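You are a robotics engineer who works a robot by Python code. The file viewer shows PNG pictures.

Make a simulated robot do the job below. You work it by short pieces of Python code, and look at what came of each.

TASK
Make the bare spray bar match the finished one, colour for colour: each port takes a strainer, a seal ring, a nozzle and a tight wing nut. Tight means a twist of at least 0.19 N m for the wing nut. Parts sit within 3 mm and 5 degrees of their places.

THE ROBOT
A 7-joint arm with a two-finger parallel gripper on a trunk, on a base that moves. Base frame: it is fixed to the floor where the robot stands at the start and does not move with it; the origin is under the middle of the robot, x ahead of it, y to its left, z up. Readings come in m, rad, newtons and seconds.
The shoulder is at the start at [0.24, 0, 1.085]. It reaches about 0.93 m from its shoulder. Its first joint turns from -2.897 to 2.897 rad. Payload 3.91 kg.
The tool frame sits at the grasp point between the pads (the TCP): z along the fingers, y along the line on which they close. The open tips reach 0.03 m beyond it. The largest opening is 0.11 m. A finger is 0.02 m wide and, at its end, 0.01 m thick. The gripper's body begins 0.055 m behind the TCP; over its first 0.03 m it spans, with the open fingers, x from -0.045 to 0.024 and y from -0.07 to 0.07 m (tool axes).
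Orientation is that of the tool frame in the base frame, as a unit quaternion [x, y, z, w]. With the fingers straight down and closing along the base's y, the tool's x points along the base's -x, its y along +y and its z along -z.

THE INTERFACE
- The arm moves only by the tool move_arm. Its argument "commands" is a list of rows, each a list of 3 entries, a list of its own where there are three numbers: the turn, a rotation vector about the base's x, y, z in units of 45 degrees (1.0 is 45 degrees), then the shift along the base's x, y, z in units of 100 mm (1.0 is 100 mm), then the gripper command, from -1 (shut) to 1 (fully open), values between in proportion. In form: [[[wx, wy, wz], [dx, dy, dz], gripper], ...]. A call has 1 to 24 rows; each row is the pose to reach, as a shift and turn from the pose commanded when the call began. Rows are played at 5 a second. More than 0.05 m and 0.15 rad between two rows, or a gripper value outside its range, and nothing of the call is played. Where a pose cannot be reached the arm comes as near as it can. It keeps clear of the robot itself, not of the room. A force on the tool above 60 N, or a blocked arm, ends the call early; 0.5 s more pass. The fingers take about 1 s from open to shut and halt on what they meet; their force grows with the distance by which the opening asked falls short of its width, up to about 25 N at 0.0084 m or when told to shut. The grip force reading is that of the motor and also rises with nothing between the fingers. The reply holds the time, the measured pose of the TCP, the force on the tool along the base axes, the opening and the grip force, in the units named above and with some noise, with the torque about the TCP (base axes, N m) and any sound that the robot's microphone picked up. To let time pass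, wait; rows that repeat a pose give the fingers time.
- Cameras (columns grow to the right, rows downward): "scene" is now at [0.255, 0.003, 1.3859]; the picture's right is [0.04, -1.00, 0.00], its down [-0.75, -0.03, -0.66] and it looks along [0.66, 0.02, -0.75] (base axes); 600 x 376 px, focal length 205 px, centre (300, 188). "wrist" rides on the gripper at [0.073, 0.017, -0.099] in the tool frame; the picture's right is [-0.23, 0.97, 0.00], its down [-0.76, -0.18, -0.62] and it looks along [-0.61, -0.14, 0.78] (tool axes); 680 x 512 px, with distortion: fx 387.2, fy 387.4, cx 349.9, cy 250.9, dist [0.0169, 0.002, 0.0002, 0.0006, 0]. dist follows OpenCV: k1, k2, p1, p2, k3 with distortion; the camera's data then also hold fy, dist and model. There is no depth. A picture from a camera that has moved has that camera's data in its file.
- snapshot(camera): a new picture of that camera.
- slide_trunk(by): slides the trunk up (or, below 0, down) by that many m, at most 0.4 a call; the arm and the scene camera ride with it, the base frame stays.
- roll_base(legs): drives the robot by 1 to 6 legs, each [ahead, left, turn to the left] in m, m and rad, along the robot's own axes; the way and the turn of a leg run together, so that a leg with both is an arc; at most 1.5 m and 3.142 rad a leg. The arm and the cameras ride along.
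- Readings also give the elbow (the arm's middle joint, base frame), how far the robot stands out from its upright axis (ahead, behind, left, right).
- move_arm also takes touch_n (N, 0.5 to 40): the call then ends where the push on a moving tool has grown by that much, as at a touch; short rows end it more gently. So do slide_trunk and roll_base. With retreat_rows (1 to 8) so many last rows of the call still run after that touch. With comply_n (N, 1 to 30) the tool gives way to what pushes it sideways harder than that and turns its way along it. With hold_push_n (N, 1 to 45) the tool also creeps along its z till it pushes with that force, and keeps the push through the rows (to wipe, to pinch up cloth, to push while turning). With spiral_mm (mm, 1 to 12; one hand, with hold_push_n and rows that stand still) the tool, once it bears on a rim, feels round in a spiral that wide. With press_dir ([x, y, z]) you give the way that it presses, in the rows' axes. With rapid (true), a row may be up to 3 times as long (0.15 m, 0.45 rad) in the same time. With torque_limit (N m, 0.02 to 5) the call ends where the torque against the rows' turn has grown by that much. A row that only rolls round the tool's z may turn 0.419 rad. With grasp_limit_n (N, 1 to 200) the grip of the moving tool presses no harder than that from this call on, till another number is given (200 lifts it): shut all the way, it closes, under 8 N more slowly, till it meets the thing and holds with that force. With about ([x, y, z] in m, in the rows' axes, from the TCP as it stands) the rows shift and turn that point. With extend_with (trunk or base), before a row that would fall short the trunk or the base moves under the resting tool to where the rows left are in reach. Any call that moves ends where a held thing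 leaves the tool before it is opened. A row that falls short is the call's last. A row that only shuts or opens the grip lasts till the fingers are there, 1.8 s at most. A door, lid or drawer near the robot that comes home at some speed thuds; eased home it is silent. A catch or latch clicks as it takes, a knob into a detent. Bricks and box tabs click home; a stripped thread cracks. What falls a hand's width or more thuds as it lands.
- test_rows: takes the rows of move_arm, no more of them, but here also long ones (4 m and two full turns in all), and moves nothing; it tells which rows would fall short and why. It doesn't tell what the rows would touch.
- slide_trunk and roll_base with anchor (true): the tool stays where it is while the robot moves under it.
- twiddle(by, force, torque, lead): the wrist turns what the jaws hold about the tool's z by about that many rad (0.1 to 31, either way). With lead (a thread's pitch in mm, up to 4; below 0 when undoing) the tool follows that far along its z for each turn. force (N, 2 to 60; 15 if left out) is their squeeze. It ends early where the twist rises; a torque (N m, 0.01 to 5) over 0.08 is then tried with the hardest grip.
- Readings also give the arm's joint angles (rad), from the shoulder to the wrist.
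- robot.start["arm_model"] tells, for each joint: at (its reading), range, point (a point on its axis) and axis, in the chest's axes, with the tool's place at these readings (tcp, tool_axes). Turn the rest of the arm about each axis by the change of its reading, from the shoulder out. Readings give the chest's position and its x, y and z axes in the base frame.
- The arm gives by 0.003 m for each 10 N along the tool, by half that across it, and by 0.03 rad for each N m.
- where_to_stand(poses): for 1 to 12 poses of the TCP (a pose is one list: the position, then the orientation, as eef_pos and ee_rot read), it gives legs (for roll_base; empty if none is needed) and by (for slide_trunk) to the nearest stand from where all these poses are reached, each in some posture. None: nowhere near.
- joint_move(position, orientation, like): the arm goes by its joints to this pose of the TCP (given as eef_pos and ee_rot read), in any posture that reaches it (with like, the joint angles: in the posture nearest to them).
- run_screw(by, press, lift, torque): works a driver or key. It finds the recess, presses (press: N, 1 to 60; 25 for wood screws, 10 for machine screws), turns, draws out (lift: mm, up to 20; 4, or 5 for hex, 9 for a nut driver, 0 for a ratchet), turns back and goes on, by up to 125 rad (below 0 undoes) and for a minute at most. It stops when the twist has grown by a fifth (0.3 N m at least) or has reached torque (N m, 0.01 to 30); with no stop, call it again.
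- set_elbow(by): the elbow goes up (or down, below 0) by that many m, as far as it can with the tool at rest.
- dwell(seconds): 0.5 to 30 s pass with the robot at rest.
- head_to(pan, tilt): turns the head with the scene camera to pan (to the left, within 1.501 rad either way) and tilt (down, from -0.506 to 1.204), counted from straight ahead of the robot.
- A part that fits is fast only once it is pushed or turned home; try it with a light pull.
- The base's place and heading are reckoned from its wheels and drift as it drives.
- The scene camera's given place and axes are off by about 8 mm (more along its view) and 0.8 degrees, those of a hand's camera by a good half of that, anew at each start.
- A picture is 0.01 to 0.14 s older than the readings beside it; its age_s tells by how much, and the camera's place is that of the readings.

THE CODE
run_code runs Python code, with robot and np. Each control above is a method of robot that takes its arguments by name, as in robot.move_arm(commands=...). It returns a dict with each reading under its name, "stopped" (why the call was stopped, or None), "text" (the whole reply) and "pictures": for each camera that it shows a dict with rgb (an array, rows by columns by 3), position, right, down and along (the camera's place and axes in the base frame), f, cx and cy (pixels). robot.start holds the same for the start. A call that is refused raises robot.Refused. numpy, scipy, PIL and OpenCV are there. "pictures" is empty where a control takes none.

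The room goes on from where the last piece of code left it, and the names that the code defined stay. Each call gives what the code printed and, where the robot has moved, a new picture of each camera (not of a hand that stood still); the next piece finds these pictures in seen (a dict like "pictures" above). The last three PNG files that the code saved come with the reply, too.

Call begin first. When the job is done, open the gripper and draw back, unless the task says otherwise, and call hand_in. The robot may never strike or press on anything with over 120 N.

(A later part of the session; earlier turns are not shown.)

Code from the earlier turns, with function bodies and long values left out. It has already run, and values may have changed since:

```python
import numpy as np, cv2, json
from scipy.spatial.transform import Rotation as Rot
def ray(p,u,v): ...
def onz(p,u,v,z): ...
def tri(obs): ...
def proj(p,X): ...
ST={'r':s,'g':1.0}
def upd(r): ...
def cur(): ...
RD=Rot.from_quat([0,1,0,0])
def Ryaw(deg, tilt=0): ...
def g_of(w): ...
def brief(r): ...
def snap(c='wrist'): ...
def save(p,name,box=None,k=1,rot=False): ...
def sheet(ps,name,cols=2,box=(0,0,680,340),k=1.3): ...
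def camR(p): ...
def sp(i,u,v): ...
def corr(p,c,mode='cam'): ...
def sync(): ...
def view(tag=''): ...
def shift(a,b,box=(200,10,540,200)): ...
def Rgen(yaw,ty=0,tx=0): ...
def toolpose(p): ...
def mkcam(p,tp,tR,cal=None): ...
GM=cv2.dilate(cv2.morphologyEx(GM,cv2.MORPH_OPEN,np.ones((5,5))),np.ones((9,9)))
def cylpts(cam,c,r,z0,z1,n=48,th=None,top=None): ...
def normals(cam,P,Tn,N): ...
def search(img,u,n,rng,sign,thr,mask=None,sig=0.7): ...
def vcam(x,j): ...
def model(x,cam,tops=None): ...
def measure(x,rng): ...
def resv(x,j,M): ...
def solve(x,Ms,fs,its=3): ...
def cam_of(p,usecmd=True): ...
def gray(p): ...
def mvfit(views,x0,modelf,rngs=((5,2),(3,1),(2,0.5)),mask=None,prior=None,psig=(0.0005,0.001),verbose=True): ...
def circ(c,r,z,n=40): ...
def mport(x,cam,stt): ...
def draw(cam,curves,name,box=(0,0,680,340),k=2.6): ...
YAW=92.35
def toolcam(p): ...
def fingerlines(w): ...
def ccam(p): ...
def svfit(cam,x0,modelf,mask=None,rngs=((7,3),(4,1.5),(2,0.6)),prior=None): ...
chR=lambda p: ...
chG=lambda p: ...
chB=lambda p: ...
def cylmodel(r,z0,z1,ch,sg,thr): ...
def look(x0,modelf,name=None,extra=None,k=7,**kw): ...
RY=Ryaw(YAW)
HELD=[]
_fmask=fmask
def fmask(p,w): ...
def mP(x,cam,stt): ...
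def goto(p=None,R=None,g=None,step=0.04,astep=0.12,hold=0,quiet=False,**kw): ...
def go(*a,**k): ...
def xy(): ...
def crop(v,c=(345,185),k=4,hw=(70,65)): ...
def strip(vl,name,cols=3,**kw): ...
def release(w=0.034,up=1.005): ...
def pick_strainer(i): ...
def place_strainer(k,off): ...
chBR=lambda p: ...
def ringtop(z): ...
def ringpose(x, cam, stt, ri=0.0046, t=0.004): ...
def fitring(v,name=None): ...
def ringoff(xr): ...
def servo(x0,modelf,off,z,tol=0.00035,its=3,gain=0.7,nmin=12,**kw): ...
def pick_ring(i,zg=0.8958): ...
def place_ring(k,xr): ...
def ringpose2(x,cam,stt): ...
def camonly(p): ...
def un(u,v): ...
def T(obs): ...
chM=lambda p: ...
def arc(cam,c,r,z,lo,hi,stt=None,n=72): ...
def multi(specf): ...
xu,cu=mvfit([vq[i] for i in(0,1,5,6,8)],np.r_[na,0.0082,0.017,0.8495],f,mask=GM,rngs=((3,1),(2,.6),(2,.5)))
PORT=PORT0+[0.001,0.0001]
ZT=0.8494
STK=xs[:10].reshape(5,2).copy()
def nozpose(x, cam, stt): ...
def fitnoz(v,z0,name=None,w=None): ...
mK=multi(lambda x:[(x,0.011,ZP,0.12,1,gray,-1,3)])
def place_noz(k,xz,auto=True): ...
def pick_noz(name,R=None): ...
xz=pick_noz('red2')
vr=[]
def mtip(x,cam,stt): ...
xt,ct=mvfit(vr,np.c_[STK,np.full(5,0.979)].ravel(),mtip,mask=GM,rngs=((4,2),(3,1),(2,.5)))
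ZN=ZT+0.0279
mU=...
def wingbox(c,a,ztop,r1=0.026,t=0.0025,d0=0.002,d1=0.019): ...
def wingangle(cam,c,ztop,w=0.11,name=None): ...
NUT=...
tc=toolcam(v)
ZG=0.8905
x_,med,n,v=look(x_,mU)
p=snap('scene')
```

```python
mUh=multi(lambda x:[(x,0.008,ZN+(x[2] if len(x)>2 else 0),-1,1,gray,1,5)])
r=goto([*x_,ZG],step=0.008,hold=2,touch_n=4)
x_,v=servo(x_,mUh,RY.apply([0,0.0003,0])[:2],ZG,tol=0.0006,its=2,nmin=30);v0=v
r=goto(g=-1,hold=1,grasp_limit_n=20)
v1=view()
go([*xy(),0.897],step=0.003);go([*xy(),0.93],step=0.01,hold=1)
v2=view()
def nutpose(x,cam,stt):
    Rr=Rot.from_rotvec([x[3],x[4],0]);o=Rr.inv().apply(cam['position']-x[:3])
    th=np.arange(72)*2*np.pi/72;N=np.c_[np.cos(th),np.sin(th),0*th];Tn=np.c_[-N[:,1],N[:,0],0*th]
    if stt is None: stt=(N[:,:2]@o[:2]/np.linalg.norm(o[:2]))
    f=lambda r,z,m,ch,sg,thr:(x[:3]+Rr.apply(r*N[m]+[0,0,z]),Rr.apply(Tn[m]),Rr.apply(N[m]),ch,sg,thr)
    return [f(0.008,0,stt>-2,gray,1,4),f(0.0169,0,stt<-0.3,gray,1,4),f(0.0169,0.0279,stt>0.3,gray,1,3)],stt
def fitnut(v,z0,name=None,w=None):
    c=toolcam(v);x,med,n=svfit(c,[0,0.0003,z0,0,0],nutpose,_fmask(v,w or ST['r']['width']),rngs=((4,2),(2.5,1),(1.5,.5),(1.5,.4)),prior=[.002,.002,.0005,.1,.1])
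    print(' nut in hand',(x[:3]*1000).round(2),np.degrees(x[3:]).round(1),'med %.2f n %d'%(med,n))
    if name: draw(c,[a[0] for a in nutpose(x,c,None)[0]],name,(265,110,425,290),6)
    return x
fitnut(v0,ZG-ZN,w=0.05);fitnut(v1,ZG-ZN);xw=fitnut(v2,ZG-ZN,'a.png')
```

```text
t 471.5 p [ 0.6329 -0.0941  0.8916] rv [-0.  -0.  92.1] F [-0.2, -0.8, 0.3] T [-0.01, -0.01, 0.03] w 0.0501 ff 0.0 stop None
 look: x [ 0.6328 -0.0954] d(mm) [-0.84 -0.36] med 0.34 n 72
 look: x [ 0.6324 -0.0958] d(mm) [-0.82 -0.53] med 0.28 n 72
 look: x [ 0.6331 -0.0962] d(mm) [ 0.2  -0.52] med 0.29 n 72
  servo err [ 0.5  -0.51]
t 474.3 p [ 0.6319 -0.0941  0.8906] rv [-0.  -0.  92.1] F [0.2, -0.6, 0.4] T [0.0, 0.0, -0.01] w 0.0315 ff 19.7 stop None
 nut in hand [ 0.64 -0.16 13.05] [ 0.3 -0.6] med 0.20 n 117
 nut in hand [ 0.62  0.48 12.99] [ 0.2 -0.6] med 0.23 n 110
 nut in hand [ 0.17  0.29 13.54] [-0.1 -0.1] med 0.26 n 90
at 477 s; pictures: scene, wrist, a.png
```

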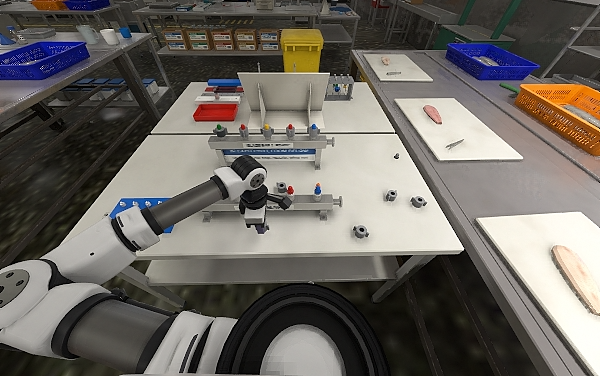

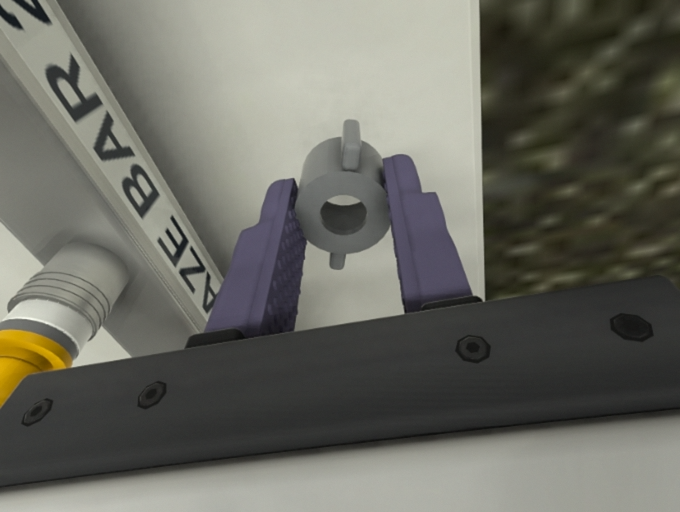

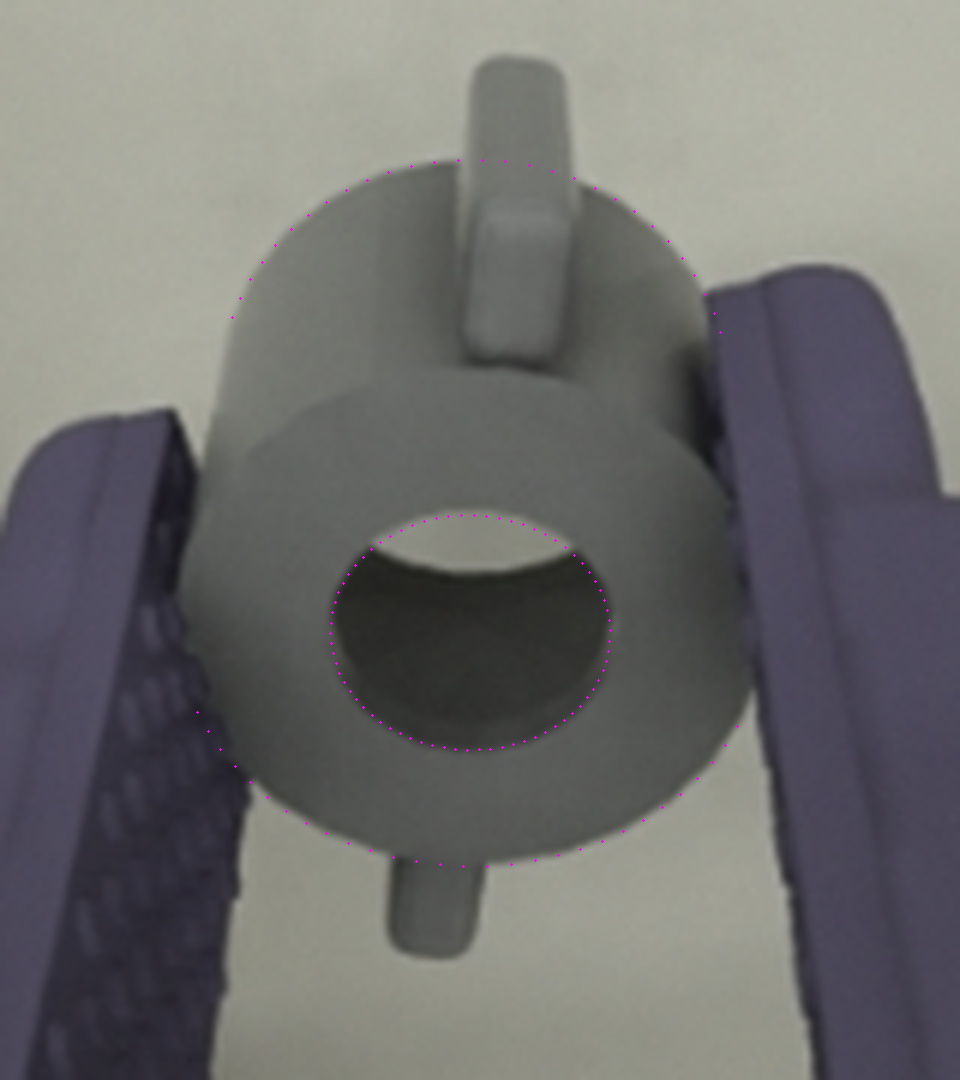

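```python
def turn_to(yaw0,yaw1,p=None,**kw):
    n=int(np.ceil(abs(yaw1-yaw0)/150))
    for i in range(1,n+1): r=go(p,Ryaw(yaw0+(yaw1-yaw0)*i/n),astep=0.14,**kw)
    return r
WING=[]
_fm2=fmask
def fmask(p,w):
    m=_fm2(p,w);c=toolcam(p)
    for a,zt in WING:
        B_=wingbox([0,0],a,0,r1=0.0275,t=0.0042,d0=-0.001,d1=-0.021);B_[:,2]+=zt
        cv2.fillConvexPoly(m,cv2.convexHull(proj(c,B_).round().astype(np.int32)),1)
    return m
def holdnut(xw,rel):  # rel: wing angle minus yaw (deg)
    HELD[:]=[(0.0182,xw[2],xw[2]+0.029)];WING[:]=[(-np.radians(rel),xw[2])]
xw=np.array([0.0005,0.0004,0.0131,0,0]);holdnut(xw,73-YAW)
k=0;Y0=YAW+180
go([*xy(),1.06]);go([*STK[k],1.06]);r=turn_to(YAW,Y0);print(r['joint angles'],r['text'].split('\n')[9])
off=ST['cR'].apply([xw[0],xw[1],0])[:2]-0.5*(PORT[k]-STK[k])
go([*(STK[k]-off),1.04],hold=2)
xq,med,n,v=look(STK[k],mK,'a.png',rngs=((4,1.5),(3,1),(2,.6)))
go([*(xq-off),1.024],hold=2,step=0.008)
xq,med,n,v=look(xq,mK,'b.png',rngs=((4,1.5),(3,1),(2,.6)))
```

```text
[-1.482, 1.88, 1.576, 1.662, 1.262, 1.539, -1.782] joints allow a turn about the tool's z of: [4.712, -1.222]
 look: x [0.7197 0.0882] d(mm) [1.47 0.06] med 0.06 n 33
 look: x [0.7203 0.0873] d(mm) [ 1.4  -0.17] med 0.09 n 20
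at 487 s; pictures: scene, wrist, a.png, b.png
```

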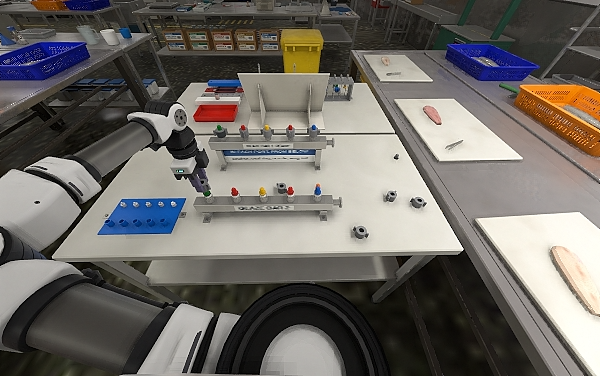

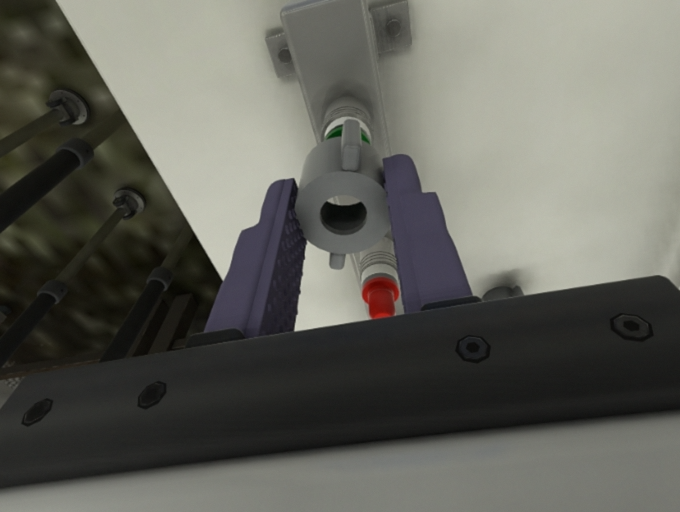

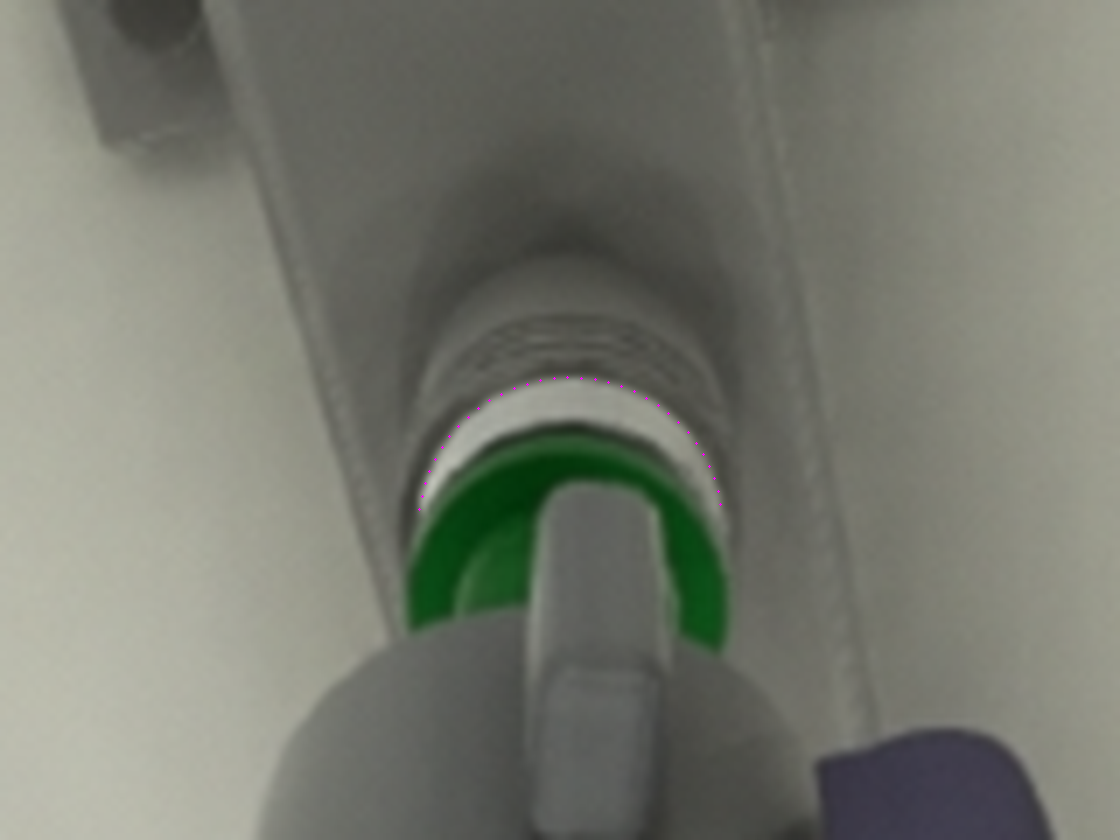

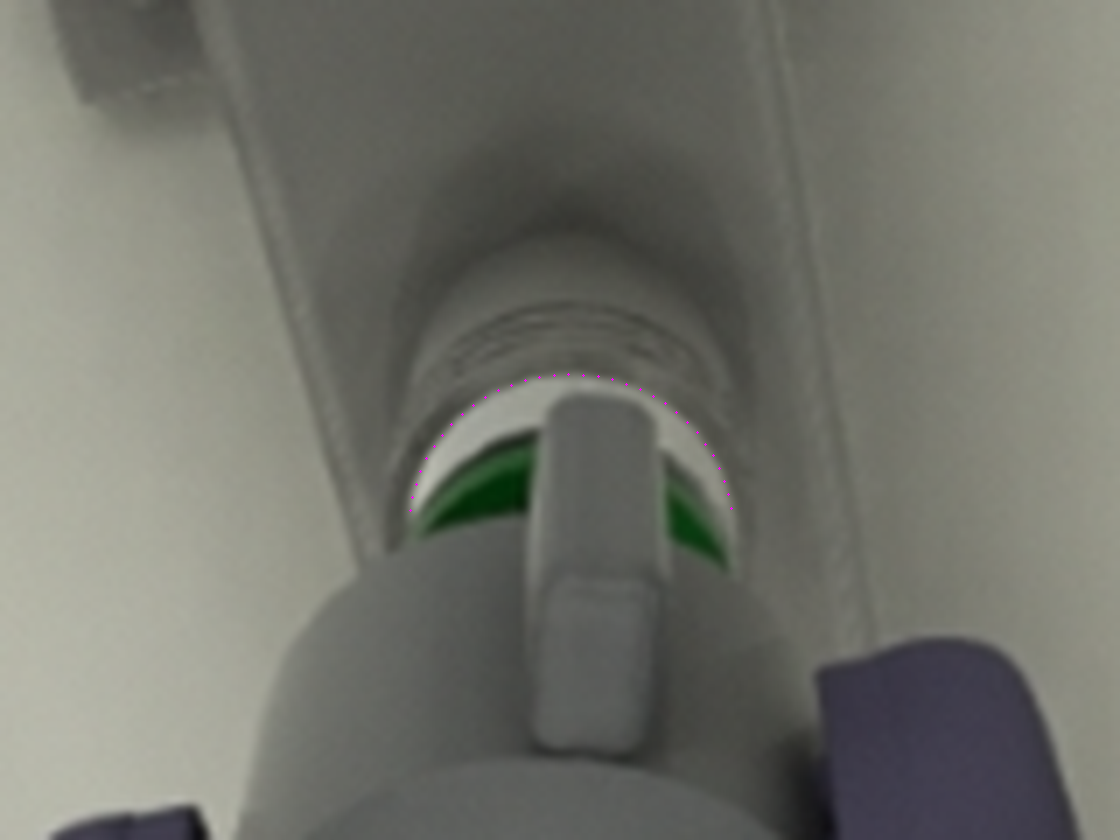

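```python
xq,v=servo(xq,mK,off,1.024,tol=0.0005,its=2,gain=0.7,rngs=((3,1),(2,.6)))
r=goto([*xy(),1.000],step=0.002,touch_n=2.5);v1=view()
if not r['stopped']:
    r=goto([*xy(),0.975],step=0.0012,touch_n=3)
v2=view();print(ST['cp'],toolpose(v2)[0])
r=upd(robot.dwell(seconds=1));print(r['text'])
strip([v,v1,v2],'a.png',k=3,hw=(90,100))
```

```text
look: x [0.7203 0.0873] d(mm) [ 1.4  -0.17] med 0.08 n 20
 look: x [0.7207 0.0876] d(mm) [1.37 0.69] med 0.11 n 25
 look: x [0.7204 0.0877] d(mm) [0.73 0.8 ] med 0.07 n 25
  servo err [-0.12  0.14]
t 490.9 p [0.7191 0.0881 0.9998] rv [ -0.3   0.1 -87.6] F [0.3, 0.2, 0.6] T [-0.01, -0.04, 0.01] w 0.0314 ff 19.2 stop None
t 494.8 p [0.7196 0.0881 0.9841] rv [  0.   -0.1 -87.5] F [0.0, -1.0, 0.3] T [0.03, -0.1, -0.04] w 0.0313 ff 19.5 stop touch
[0.7197 0.0869 0.9841] [0.7195 0.0878 0.9833]
time_s: 495.8
eef_pos: [0.7196, 0.0881, 0.9841]
ee_rot: [0.691, 0.722, 0.0, 0.001]
contact_force: [-0.2, -0.6, -0.3]
mean force: [-0.31, 0.04, 0.09]
torque: [0.05, -0.09, -0.03]
width: 0.0313
finger_force: 19.1
joint angles: [-1.471, 1.792, 1.686, 1.705, 1.363, 1.431, -1.822]
elbow: [0.3633, 0.1301, 1.2322]
trunk travel left (down, up): [-0.672, 0.011]
robot x, y, heading: [0.0488, -0.2186, -0.002]
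stands out: [0.724, 0.34, 0.411, 0.34]
chest position: [0.1921, -0.218, 1.1565]
chest axes: [[1.0, -0.0022, 0.0], [0.0022, 1.0, 0.0], [0.0, 0.0, 1.0]]
head pan, tilt: [-0.002, 0.852]
at 496 s; pictures: scene, wrist, a.png
```

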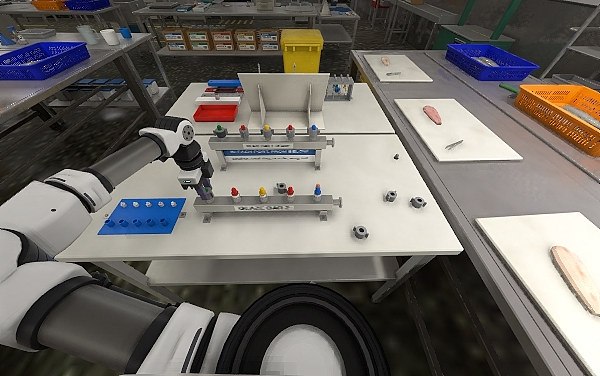

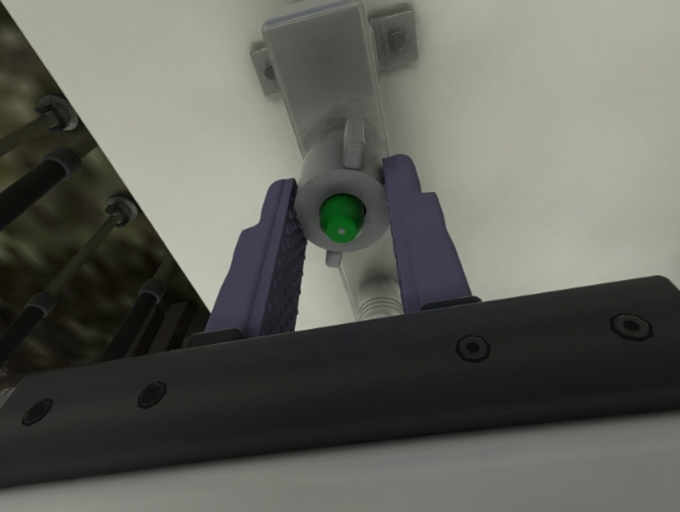

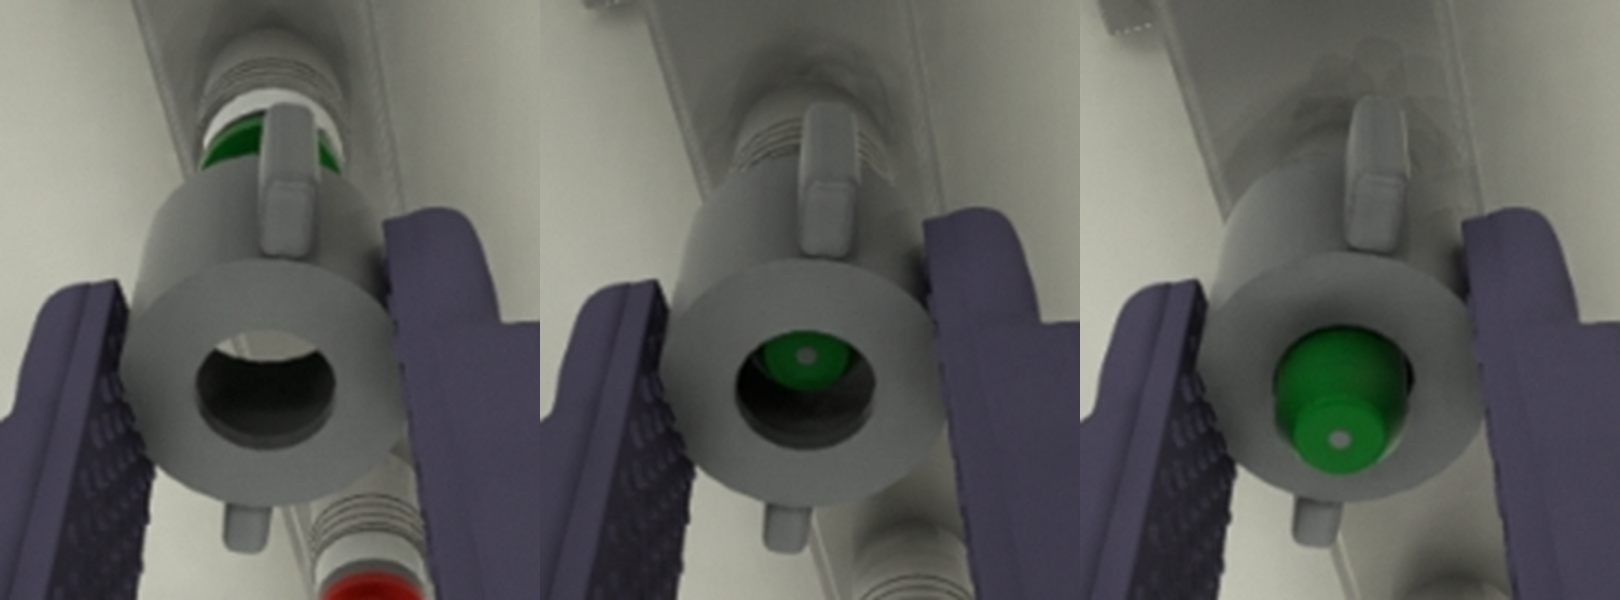

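```python
def yaw_now(ref):
    R=cur()[1];M=(R*RD.inv()).as_matrix();a=np.degrees(np.arctan2(M[1,0],M[0,0]));return ref+(a-ref+180)%360-180
def screw(deg,row=0.1,dz=0.0,hold=0,**kw):
    n=int(np.ceil(abs(np.radians(deg))/row));assert n+hold<=24
    rows=[[[0,0,-deg/45*i/n],[0,0,dz*10*i/n],ST['g']] for i in range(1,n+1)];rows+=[rows[-1]]*hold
    r=upd(robot.move_arm(commands=rows,**kw))
    y=yaw_now(ST['yaw']-deg/2);ST['yaw']=y
    ext=[l for l in r['text'].split('\n') if not any(l.startswith(a) for a in('time_s','eef_pos','ee_rot','contact_force','torque:','width','finger_force','joint','elbow','trunk','robot x','stands','chest','head'))]
    print('yaw %.1f'%y,'p',r['eef_pos'],'F',r['contact_force'],'T',r['torque'],'w',r['width'],'j7',r['joint angles'][6],ext)
    return r
ST['yaw']=Y0
r=screw(90,0.1,hold_push_n=4,torque_limit=0.15)
v3=view();strip([v2,v3],'a.png',k=4,hw=(90,100))
```

```text
yaw 182.3 p [0.7183, 0.0882, 0.9824] F [1.0, 2.4, 4.0] T [-0.03, 0.02, 0.05] w 0.0313 j7 -0.262 []
at 499 s; pictures: scene, wrist, a.png
```

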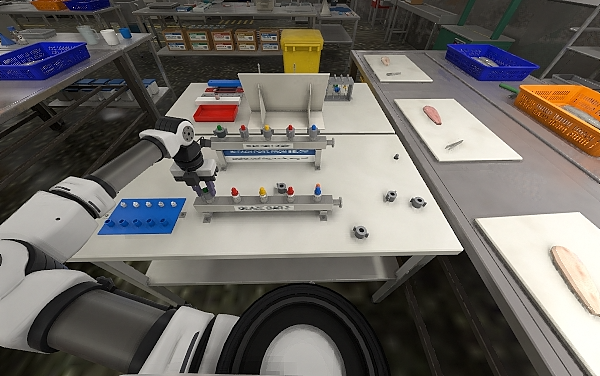

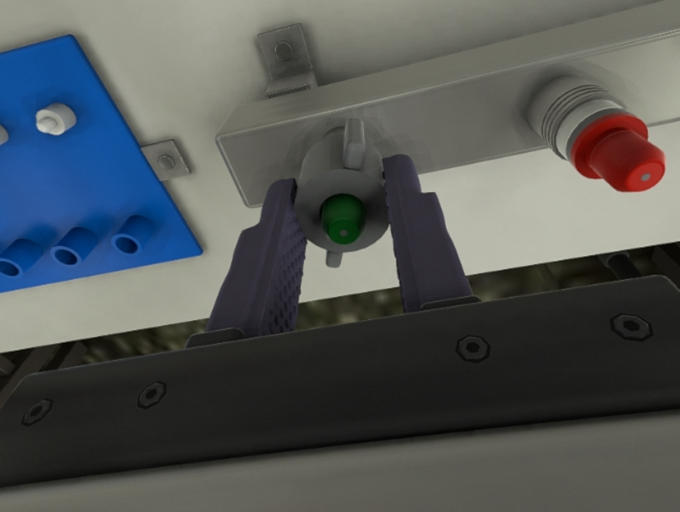

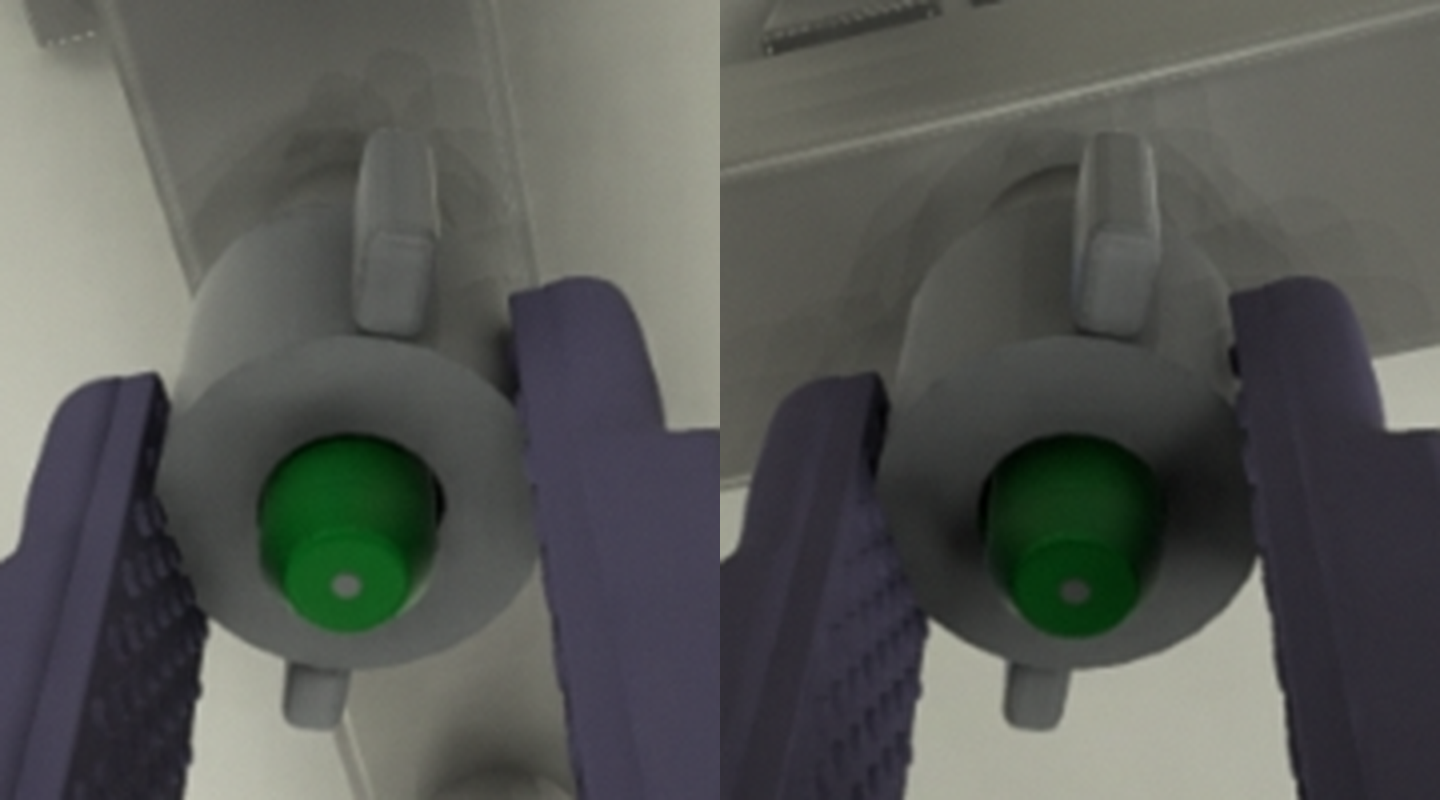

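```python
vv=[v3]
for d in(90,90):
    r=screw(d,0.1,hold_push_n=4,torque_limit=0.15);vv.append(view());print(toolpose(vv[-1])[0])
    if r['stopped']: break
strip(vv,'a.png',k=3,hw=(90,100))
```

```text
yaw 92.4 p [0.7185, 0.0886, 0.982] F [0.7, 1.6, 5.3] T [0.18, 0.03, 0.05] w 0.0313 j7 1.304 []
[0.7185 0.0887 0.9821]
yaw 2.6 p [0.7203, 0.088, 0.9799] F [3.4, 3.2, 4.8] T [-0.01, 0.04, 0.05] w 0.0313 j7 2.868 []
[0.7202 0.088  0.9805]
at 507 s; pictures: scene, wrist, a.png
```

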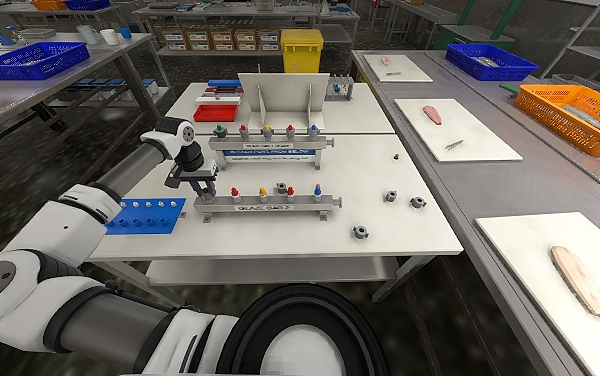

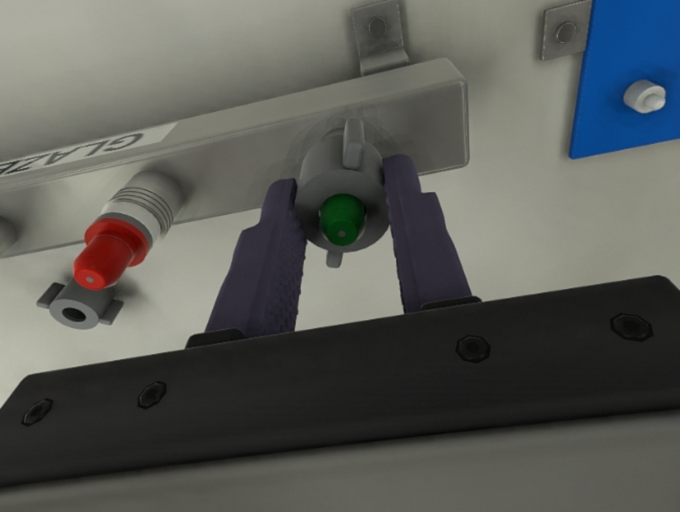

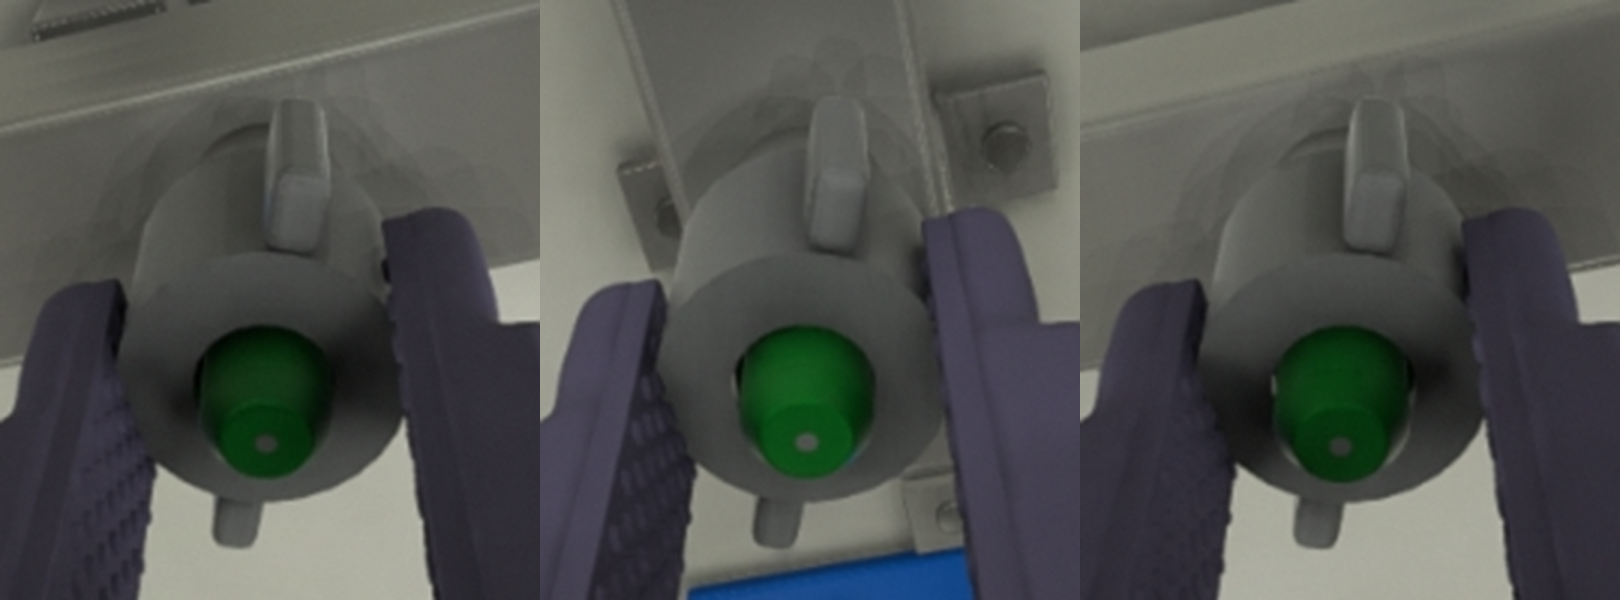

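```python
def syncv():
    v=view();tp,tR=toolpose(v);ST['cp']=tp.copy();ST['cR']=tR;return v
def opengrip(w=0.066):
    ST['g']=g_of(w);r=upd(robot.move_arm(commands=[[[0,0,0],[0,0,0],ST['g']]]*2));HELD[:]=[];WING[:]=[];return syncv()
def mtop(x,cam,stt):
    return multi(lambda x:[(x,0.0169,x[2],-1,-0.25,gray,0,2),(x,0.00115,0.979,-1,1,chM,-1,4)])(x,cam,stt)
mdot=multi(lambda x:[(x,0.00115,0.979,-1,1,chM,-1,4)])
v=opengrip();print(ST['cp'])
zc=ST['cp'][2]
r=turn_to(ST['yaw'],320,[*xy(),0.981],touch_n=6) if False else turn_to(ST['yaw'],320,[*xy(),0.981]);ST['yaw']=320
go(hold=2);print(ST['r']['joint angles'])
x_,med,n,v=look(xy(),mdot,'a.png',rngs=((5,2),(3,1),(2,.6)),extra=[circ(xy(),0.0169,0.9672)[0]])
```

```text
[0.7203 0.0881 0.9806]
[-1.45, 1.887, 1.791, 1.705, 1.276, 1.325, -2.625]
 look: x [0.7211 0.0878] d(mm) [ 0.74 -0.27] med 0.11 n 72
at 519 s; pictures: scene, wrist, a.png
```

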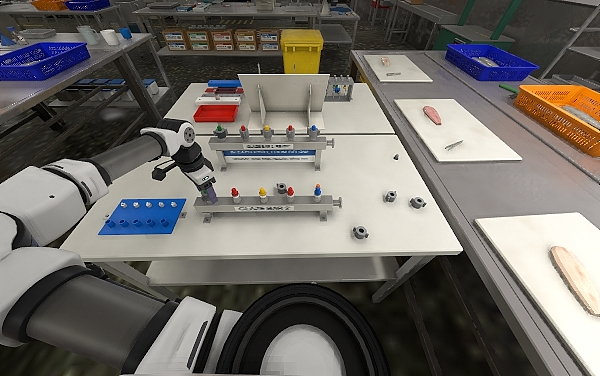

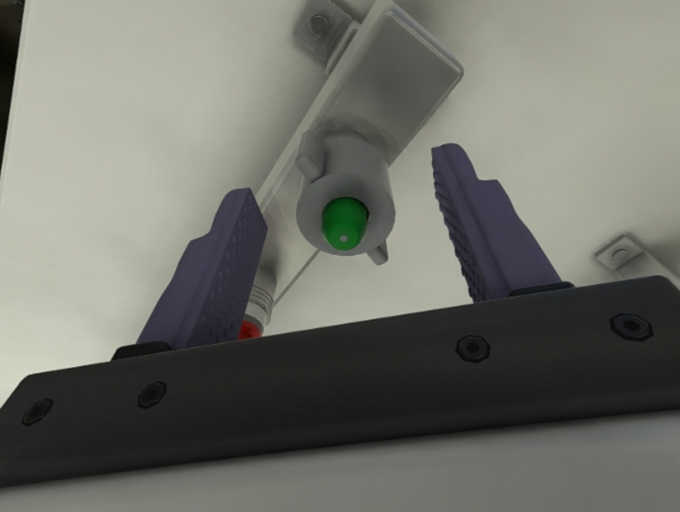

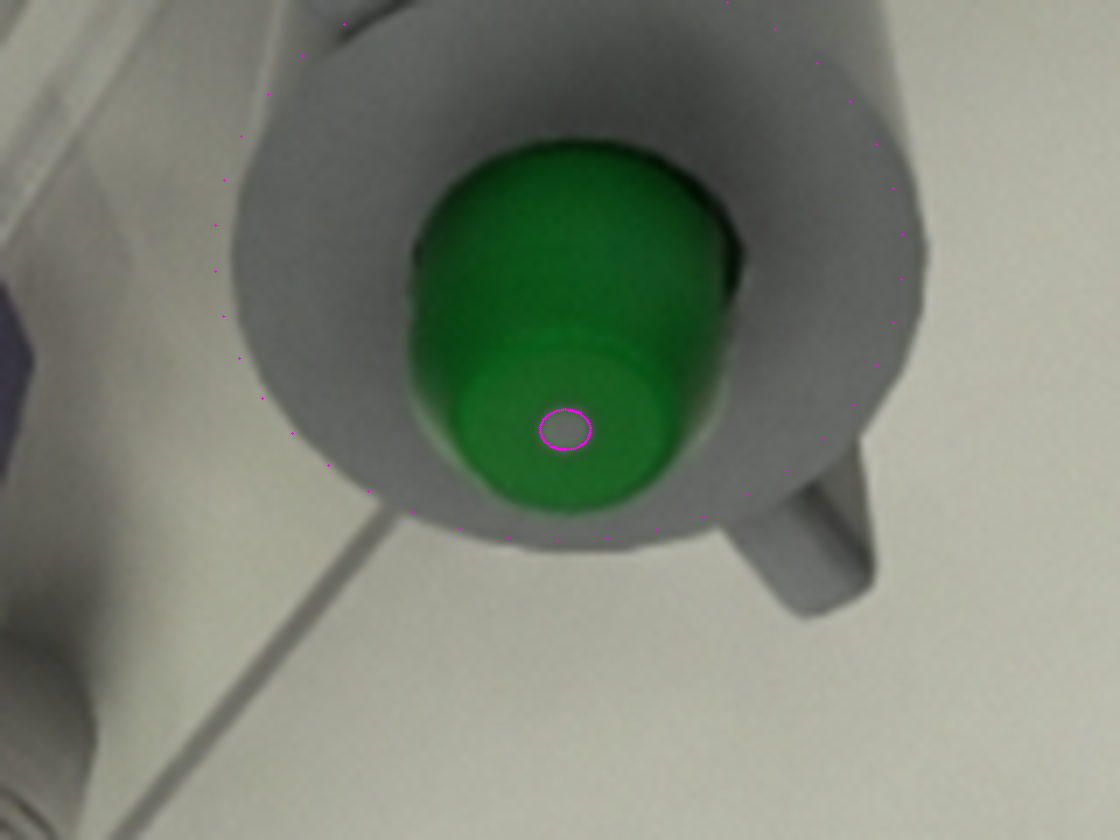

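```python
def centre_nut(ztop):
    m=multi(lambda x:[(x,0.0169,ztop,-1,-0.1,gray,0,1.5),(x,0.0081,ztop,0.35,1,gray,1,3)])
    return servo(xy(),m,ST['cR'].apply([0,0.0003,0])[:2],ST['cp'][2],tol=0.0006,its=2,gain=0.7,rngs=((5,2),(3,1),(2,.6)))
x_,v=centre_nut(0.9672)
r=goto(g=-1,hold=1,grasp_limit_n=25)
vv=[view()]
for d in(60,60,60,60,60):
    r=screw(d,0.07,hold_push_n=3,torque_limit=0.15);vv.append(view())
    if r['stopped']: break
strip(vv,'a.png',k=3,hw=(90,100))
```

```text
look: x [0.7214 0.0883] d(mm) [1.05 0.23] med 0.54 n 62
 look: x [0.7205 0.0889] d(mm) [-0.39  0.8 ] med 0.26 n 59
 look: x [0.7212 0.0893] d(mm) [0.67 0.75] med 0.23 n 60
  servo err [0.48 0.52]
t 521.3 p [0.7195 0.0891 0.9791] rv [ -0.1   0.1 -40.1] F [1.2, 2.0, 0.7] T [0.03, -0.04, -0.01] w 0.031 ff 25.4 stop None
yaw 260.0 p [0.7197, 0.0892, 0.9786] F [0.6, 2.9, 1.6] T [-0.04, 0.01, 0.04] w 0.0313 j7 -1.599 []
yaw 199.9 p [0.7192, 0.0884, 0.9788] F [0.0, 4.0, 2.9] T [-0.03, 0.01, 0.04] w 0.0313 j7 -0.567 []
yaw 139.9 p [0.7191, 0.0883, 0.9783] F [0.9, 2.1, 1.8] T [0.01, 0.01, 0.05] w 0.0313 j7 0.478 []
yaw 79.9 p [0.7203, 0.0884, 0.978] F [-0.2, 0.3, 3.1] T [0.01, 0.03, 0.04] w 0.0313 j7 1.525 []
yaw 20.0 p [0.7203, 0.0884, 0.9775] F [0.1, 2.5, 3.0] T [0.04, 0.02, 0.04] w 0.0313 j7 2.564 []
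at 538 s; pictures: scene, wrist, a.png
```

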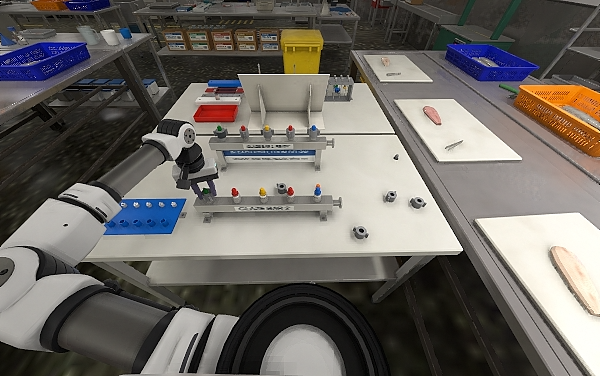

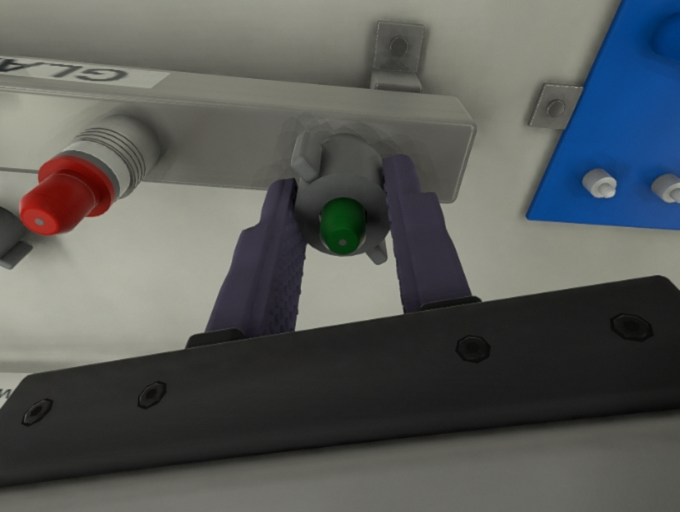

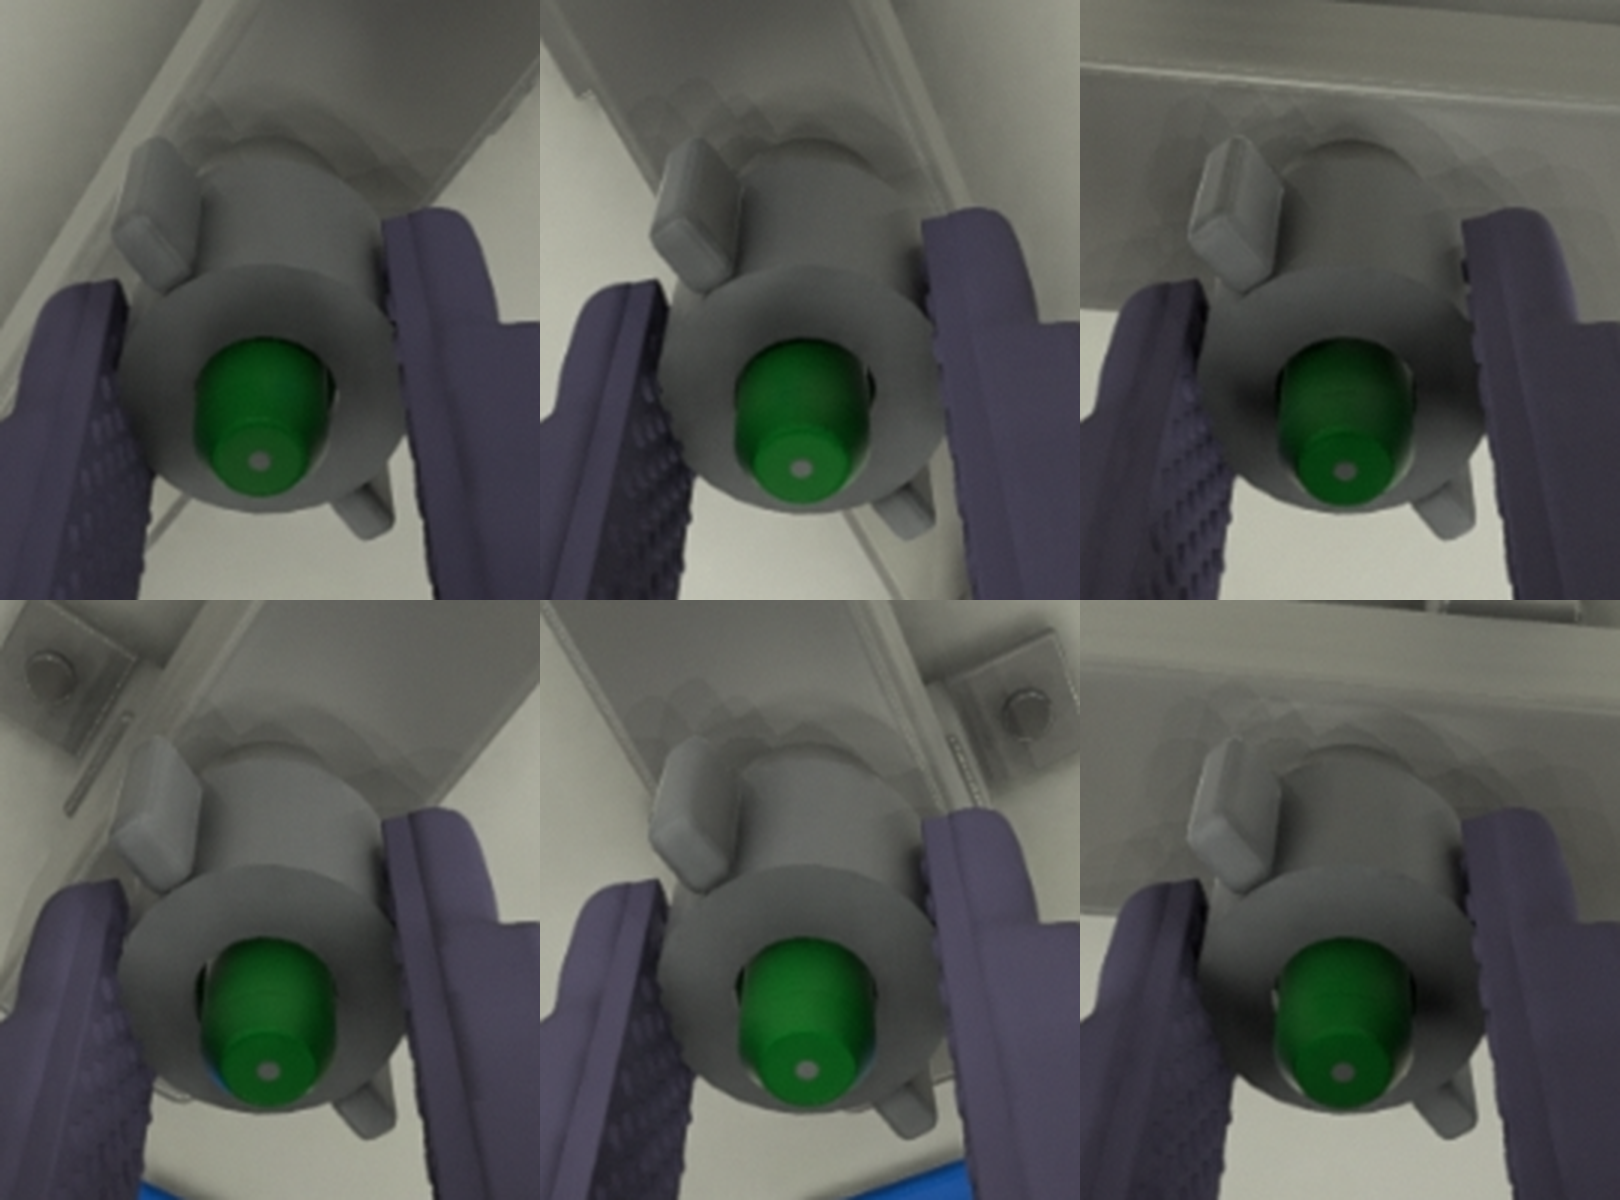

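```python
def regrip(wing,ymax=325,zt_off=0.013):
    """wing: base angle of the wings (deg)"""
    v=opengrip()
    y=wing+20
    while y+180<=ymax+40: y+=180
    while y>ymax+40: y-=180
    y=min(y,ymax)
    turn_to(ST['yaw'],y,[*xy(),ST['cp'][2]+0.0005]);ST['yaw']=y;go(hold=2)
    x_,v=centre_nut(ST['cp'][2]-zt_off)
    r=goto(g=-1,hold=1,grasp_limit_n=25)
    return wing-y-180*round((wing-y)/180)
rel=regrip(ST['yaw']+20,zt_off=0.0125);print(rel,ST['yaw'])
vv=[view()]
for d in(60,60,60,60):
    r=screw(d,0.05,hold_push_n=3,torque_limit=0.15);vv.append(view())
    if r['stopped']: break
strip(vv,'a.png',k=3,hw=(90,100))
```

```text
look: x [0.7211 0.089 ] d(mm) [1.37 0.56] med 0.09 n 57
 look: x [0.7203 0.089 ] d(mm) [-0.16  0.04] med 0.29 n 56
  servo err [-0.42  0.19]
t 548.7 p [0.7189 0.0885 0.9749] rv [  -0.3    0.4 -120. ] F [-1.4, 0.9, 0.2] T [0.01, 0.02, -0.03] w 0.0316 ff 24.9 stop None
-20.0 240.03594742969136
yaw 180.2 p [0.7191, 0.0891, 0.9755] F [-1.8, 0.2, 3.1] T [-0.05, 0.0, 0.01] w 0.0314 j7 -0.222 []
yaw 119.9 p [0.7191, 0.0892, 0.975] F [-3.4, 0.7, 3.2] T [-0.05, -0.01, 0.06] w 0.0313 j7 0.824 []
yaw 106.4 p [0.7191, 0.089, 0.9743] F [-0.5, 0.9, -0.1] T [0.01, 0.05, -0.05] w 0.031 j7 1.059 ['stopped in row 6: the torque grew by the amount asked; the commanded pose is now the measured one']
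at 560 s; pictures: scene, wrist, a.png
```

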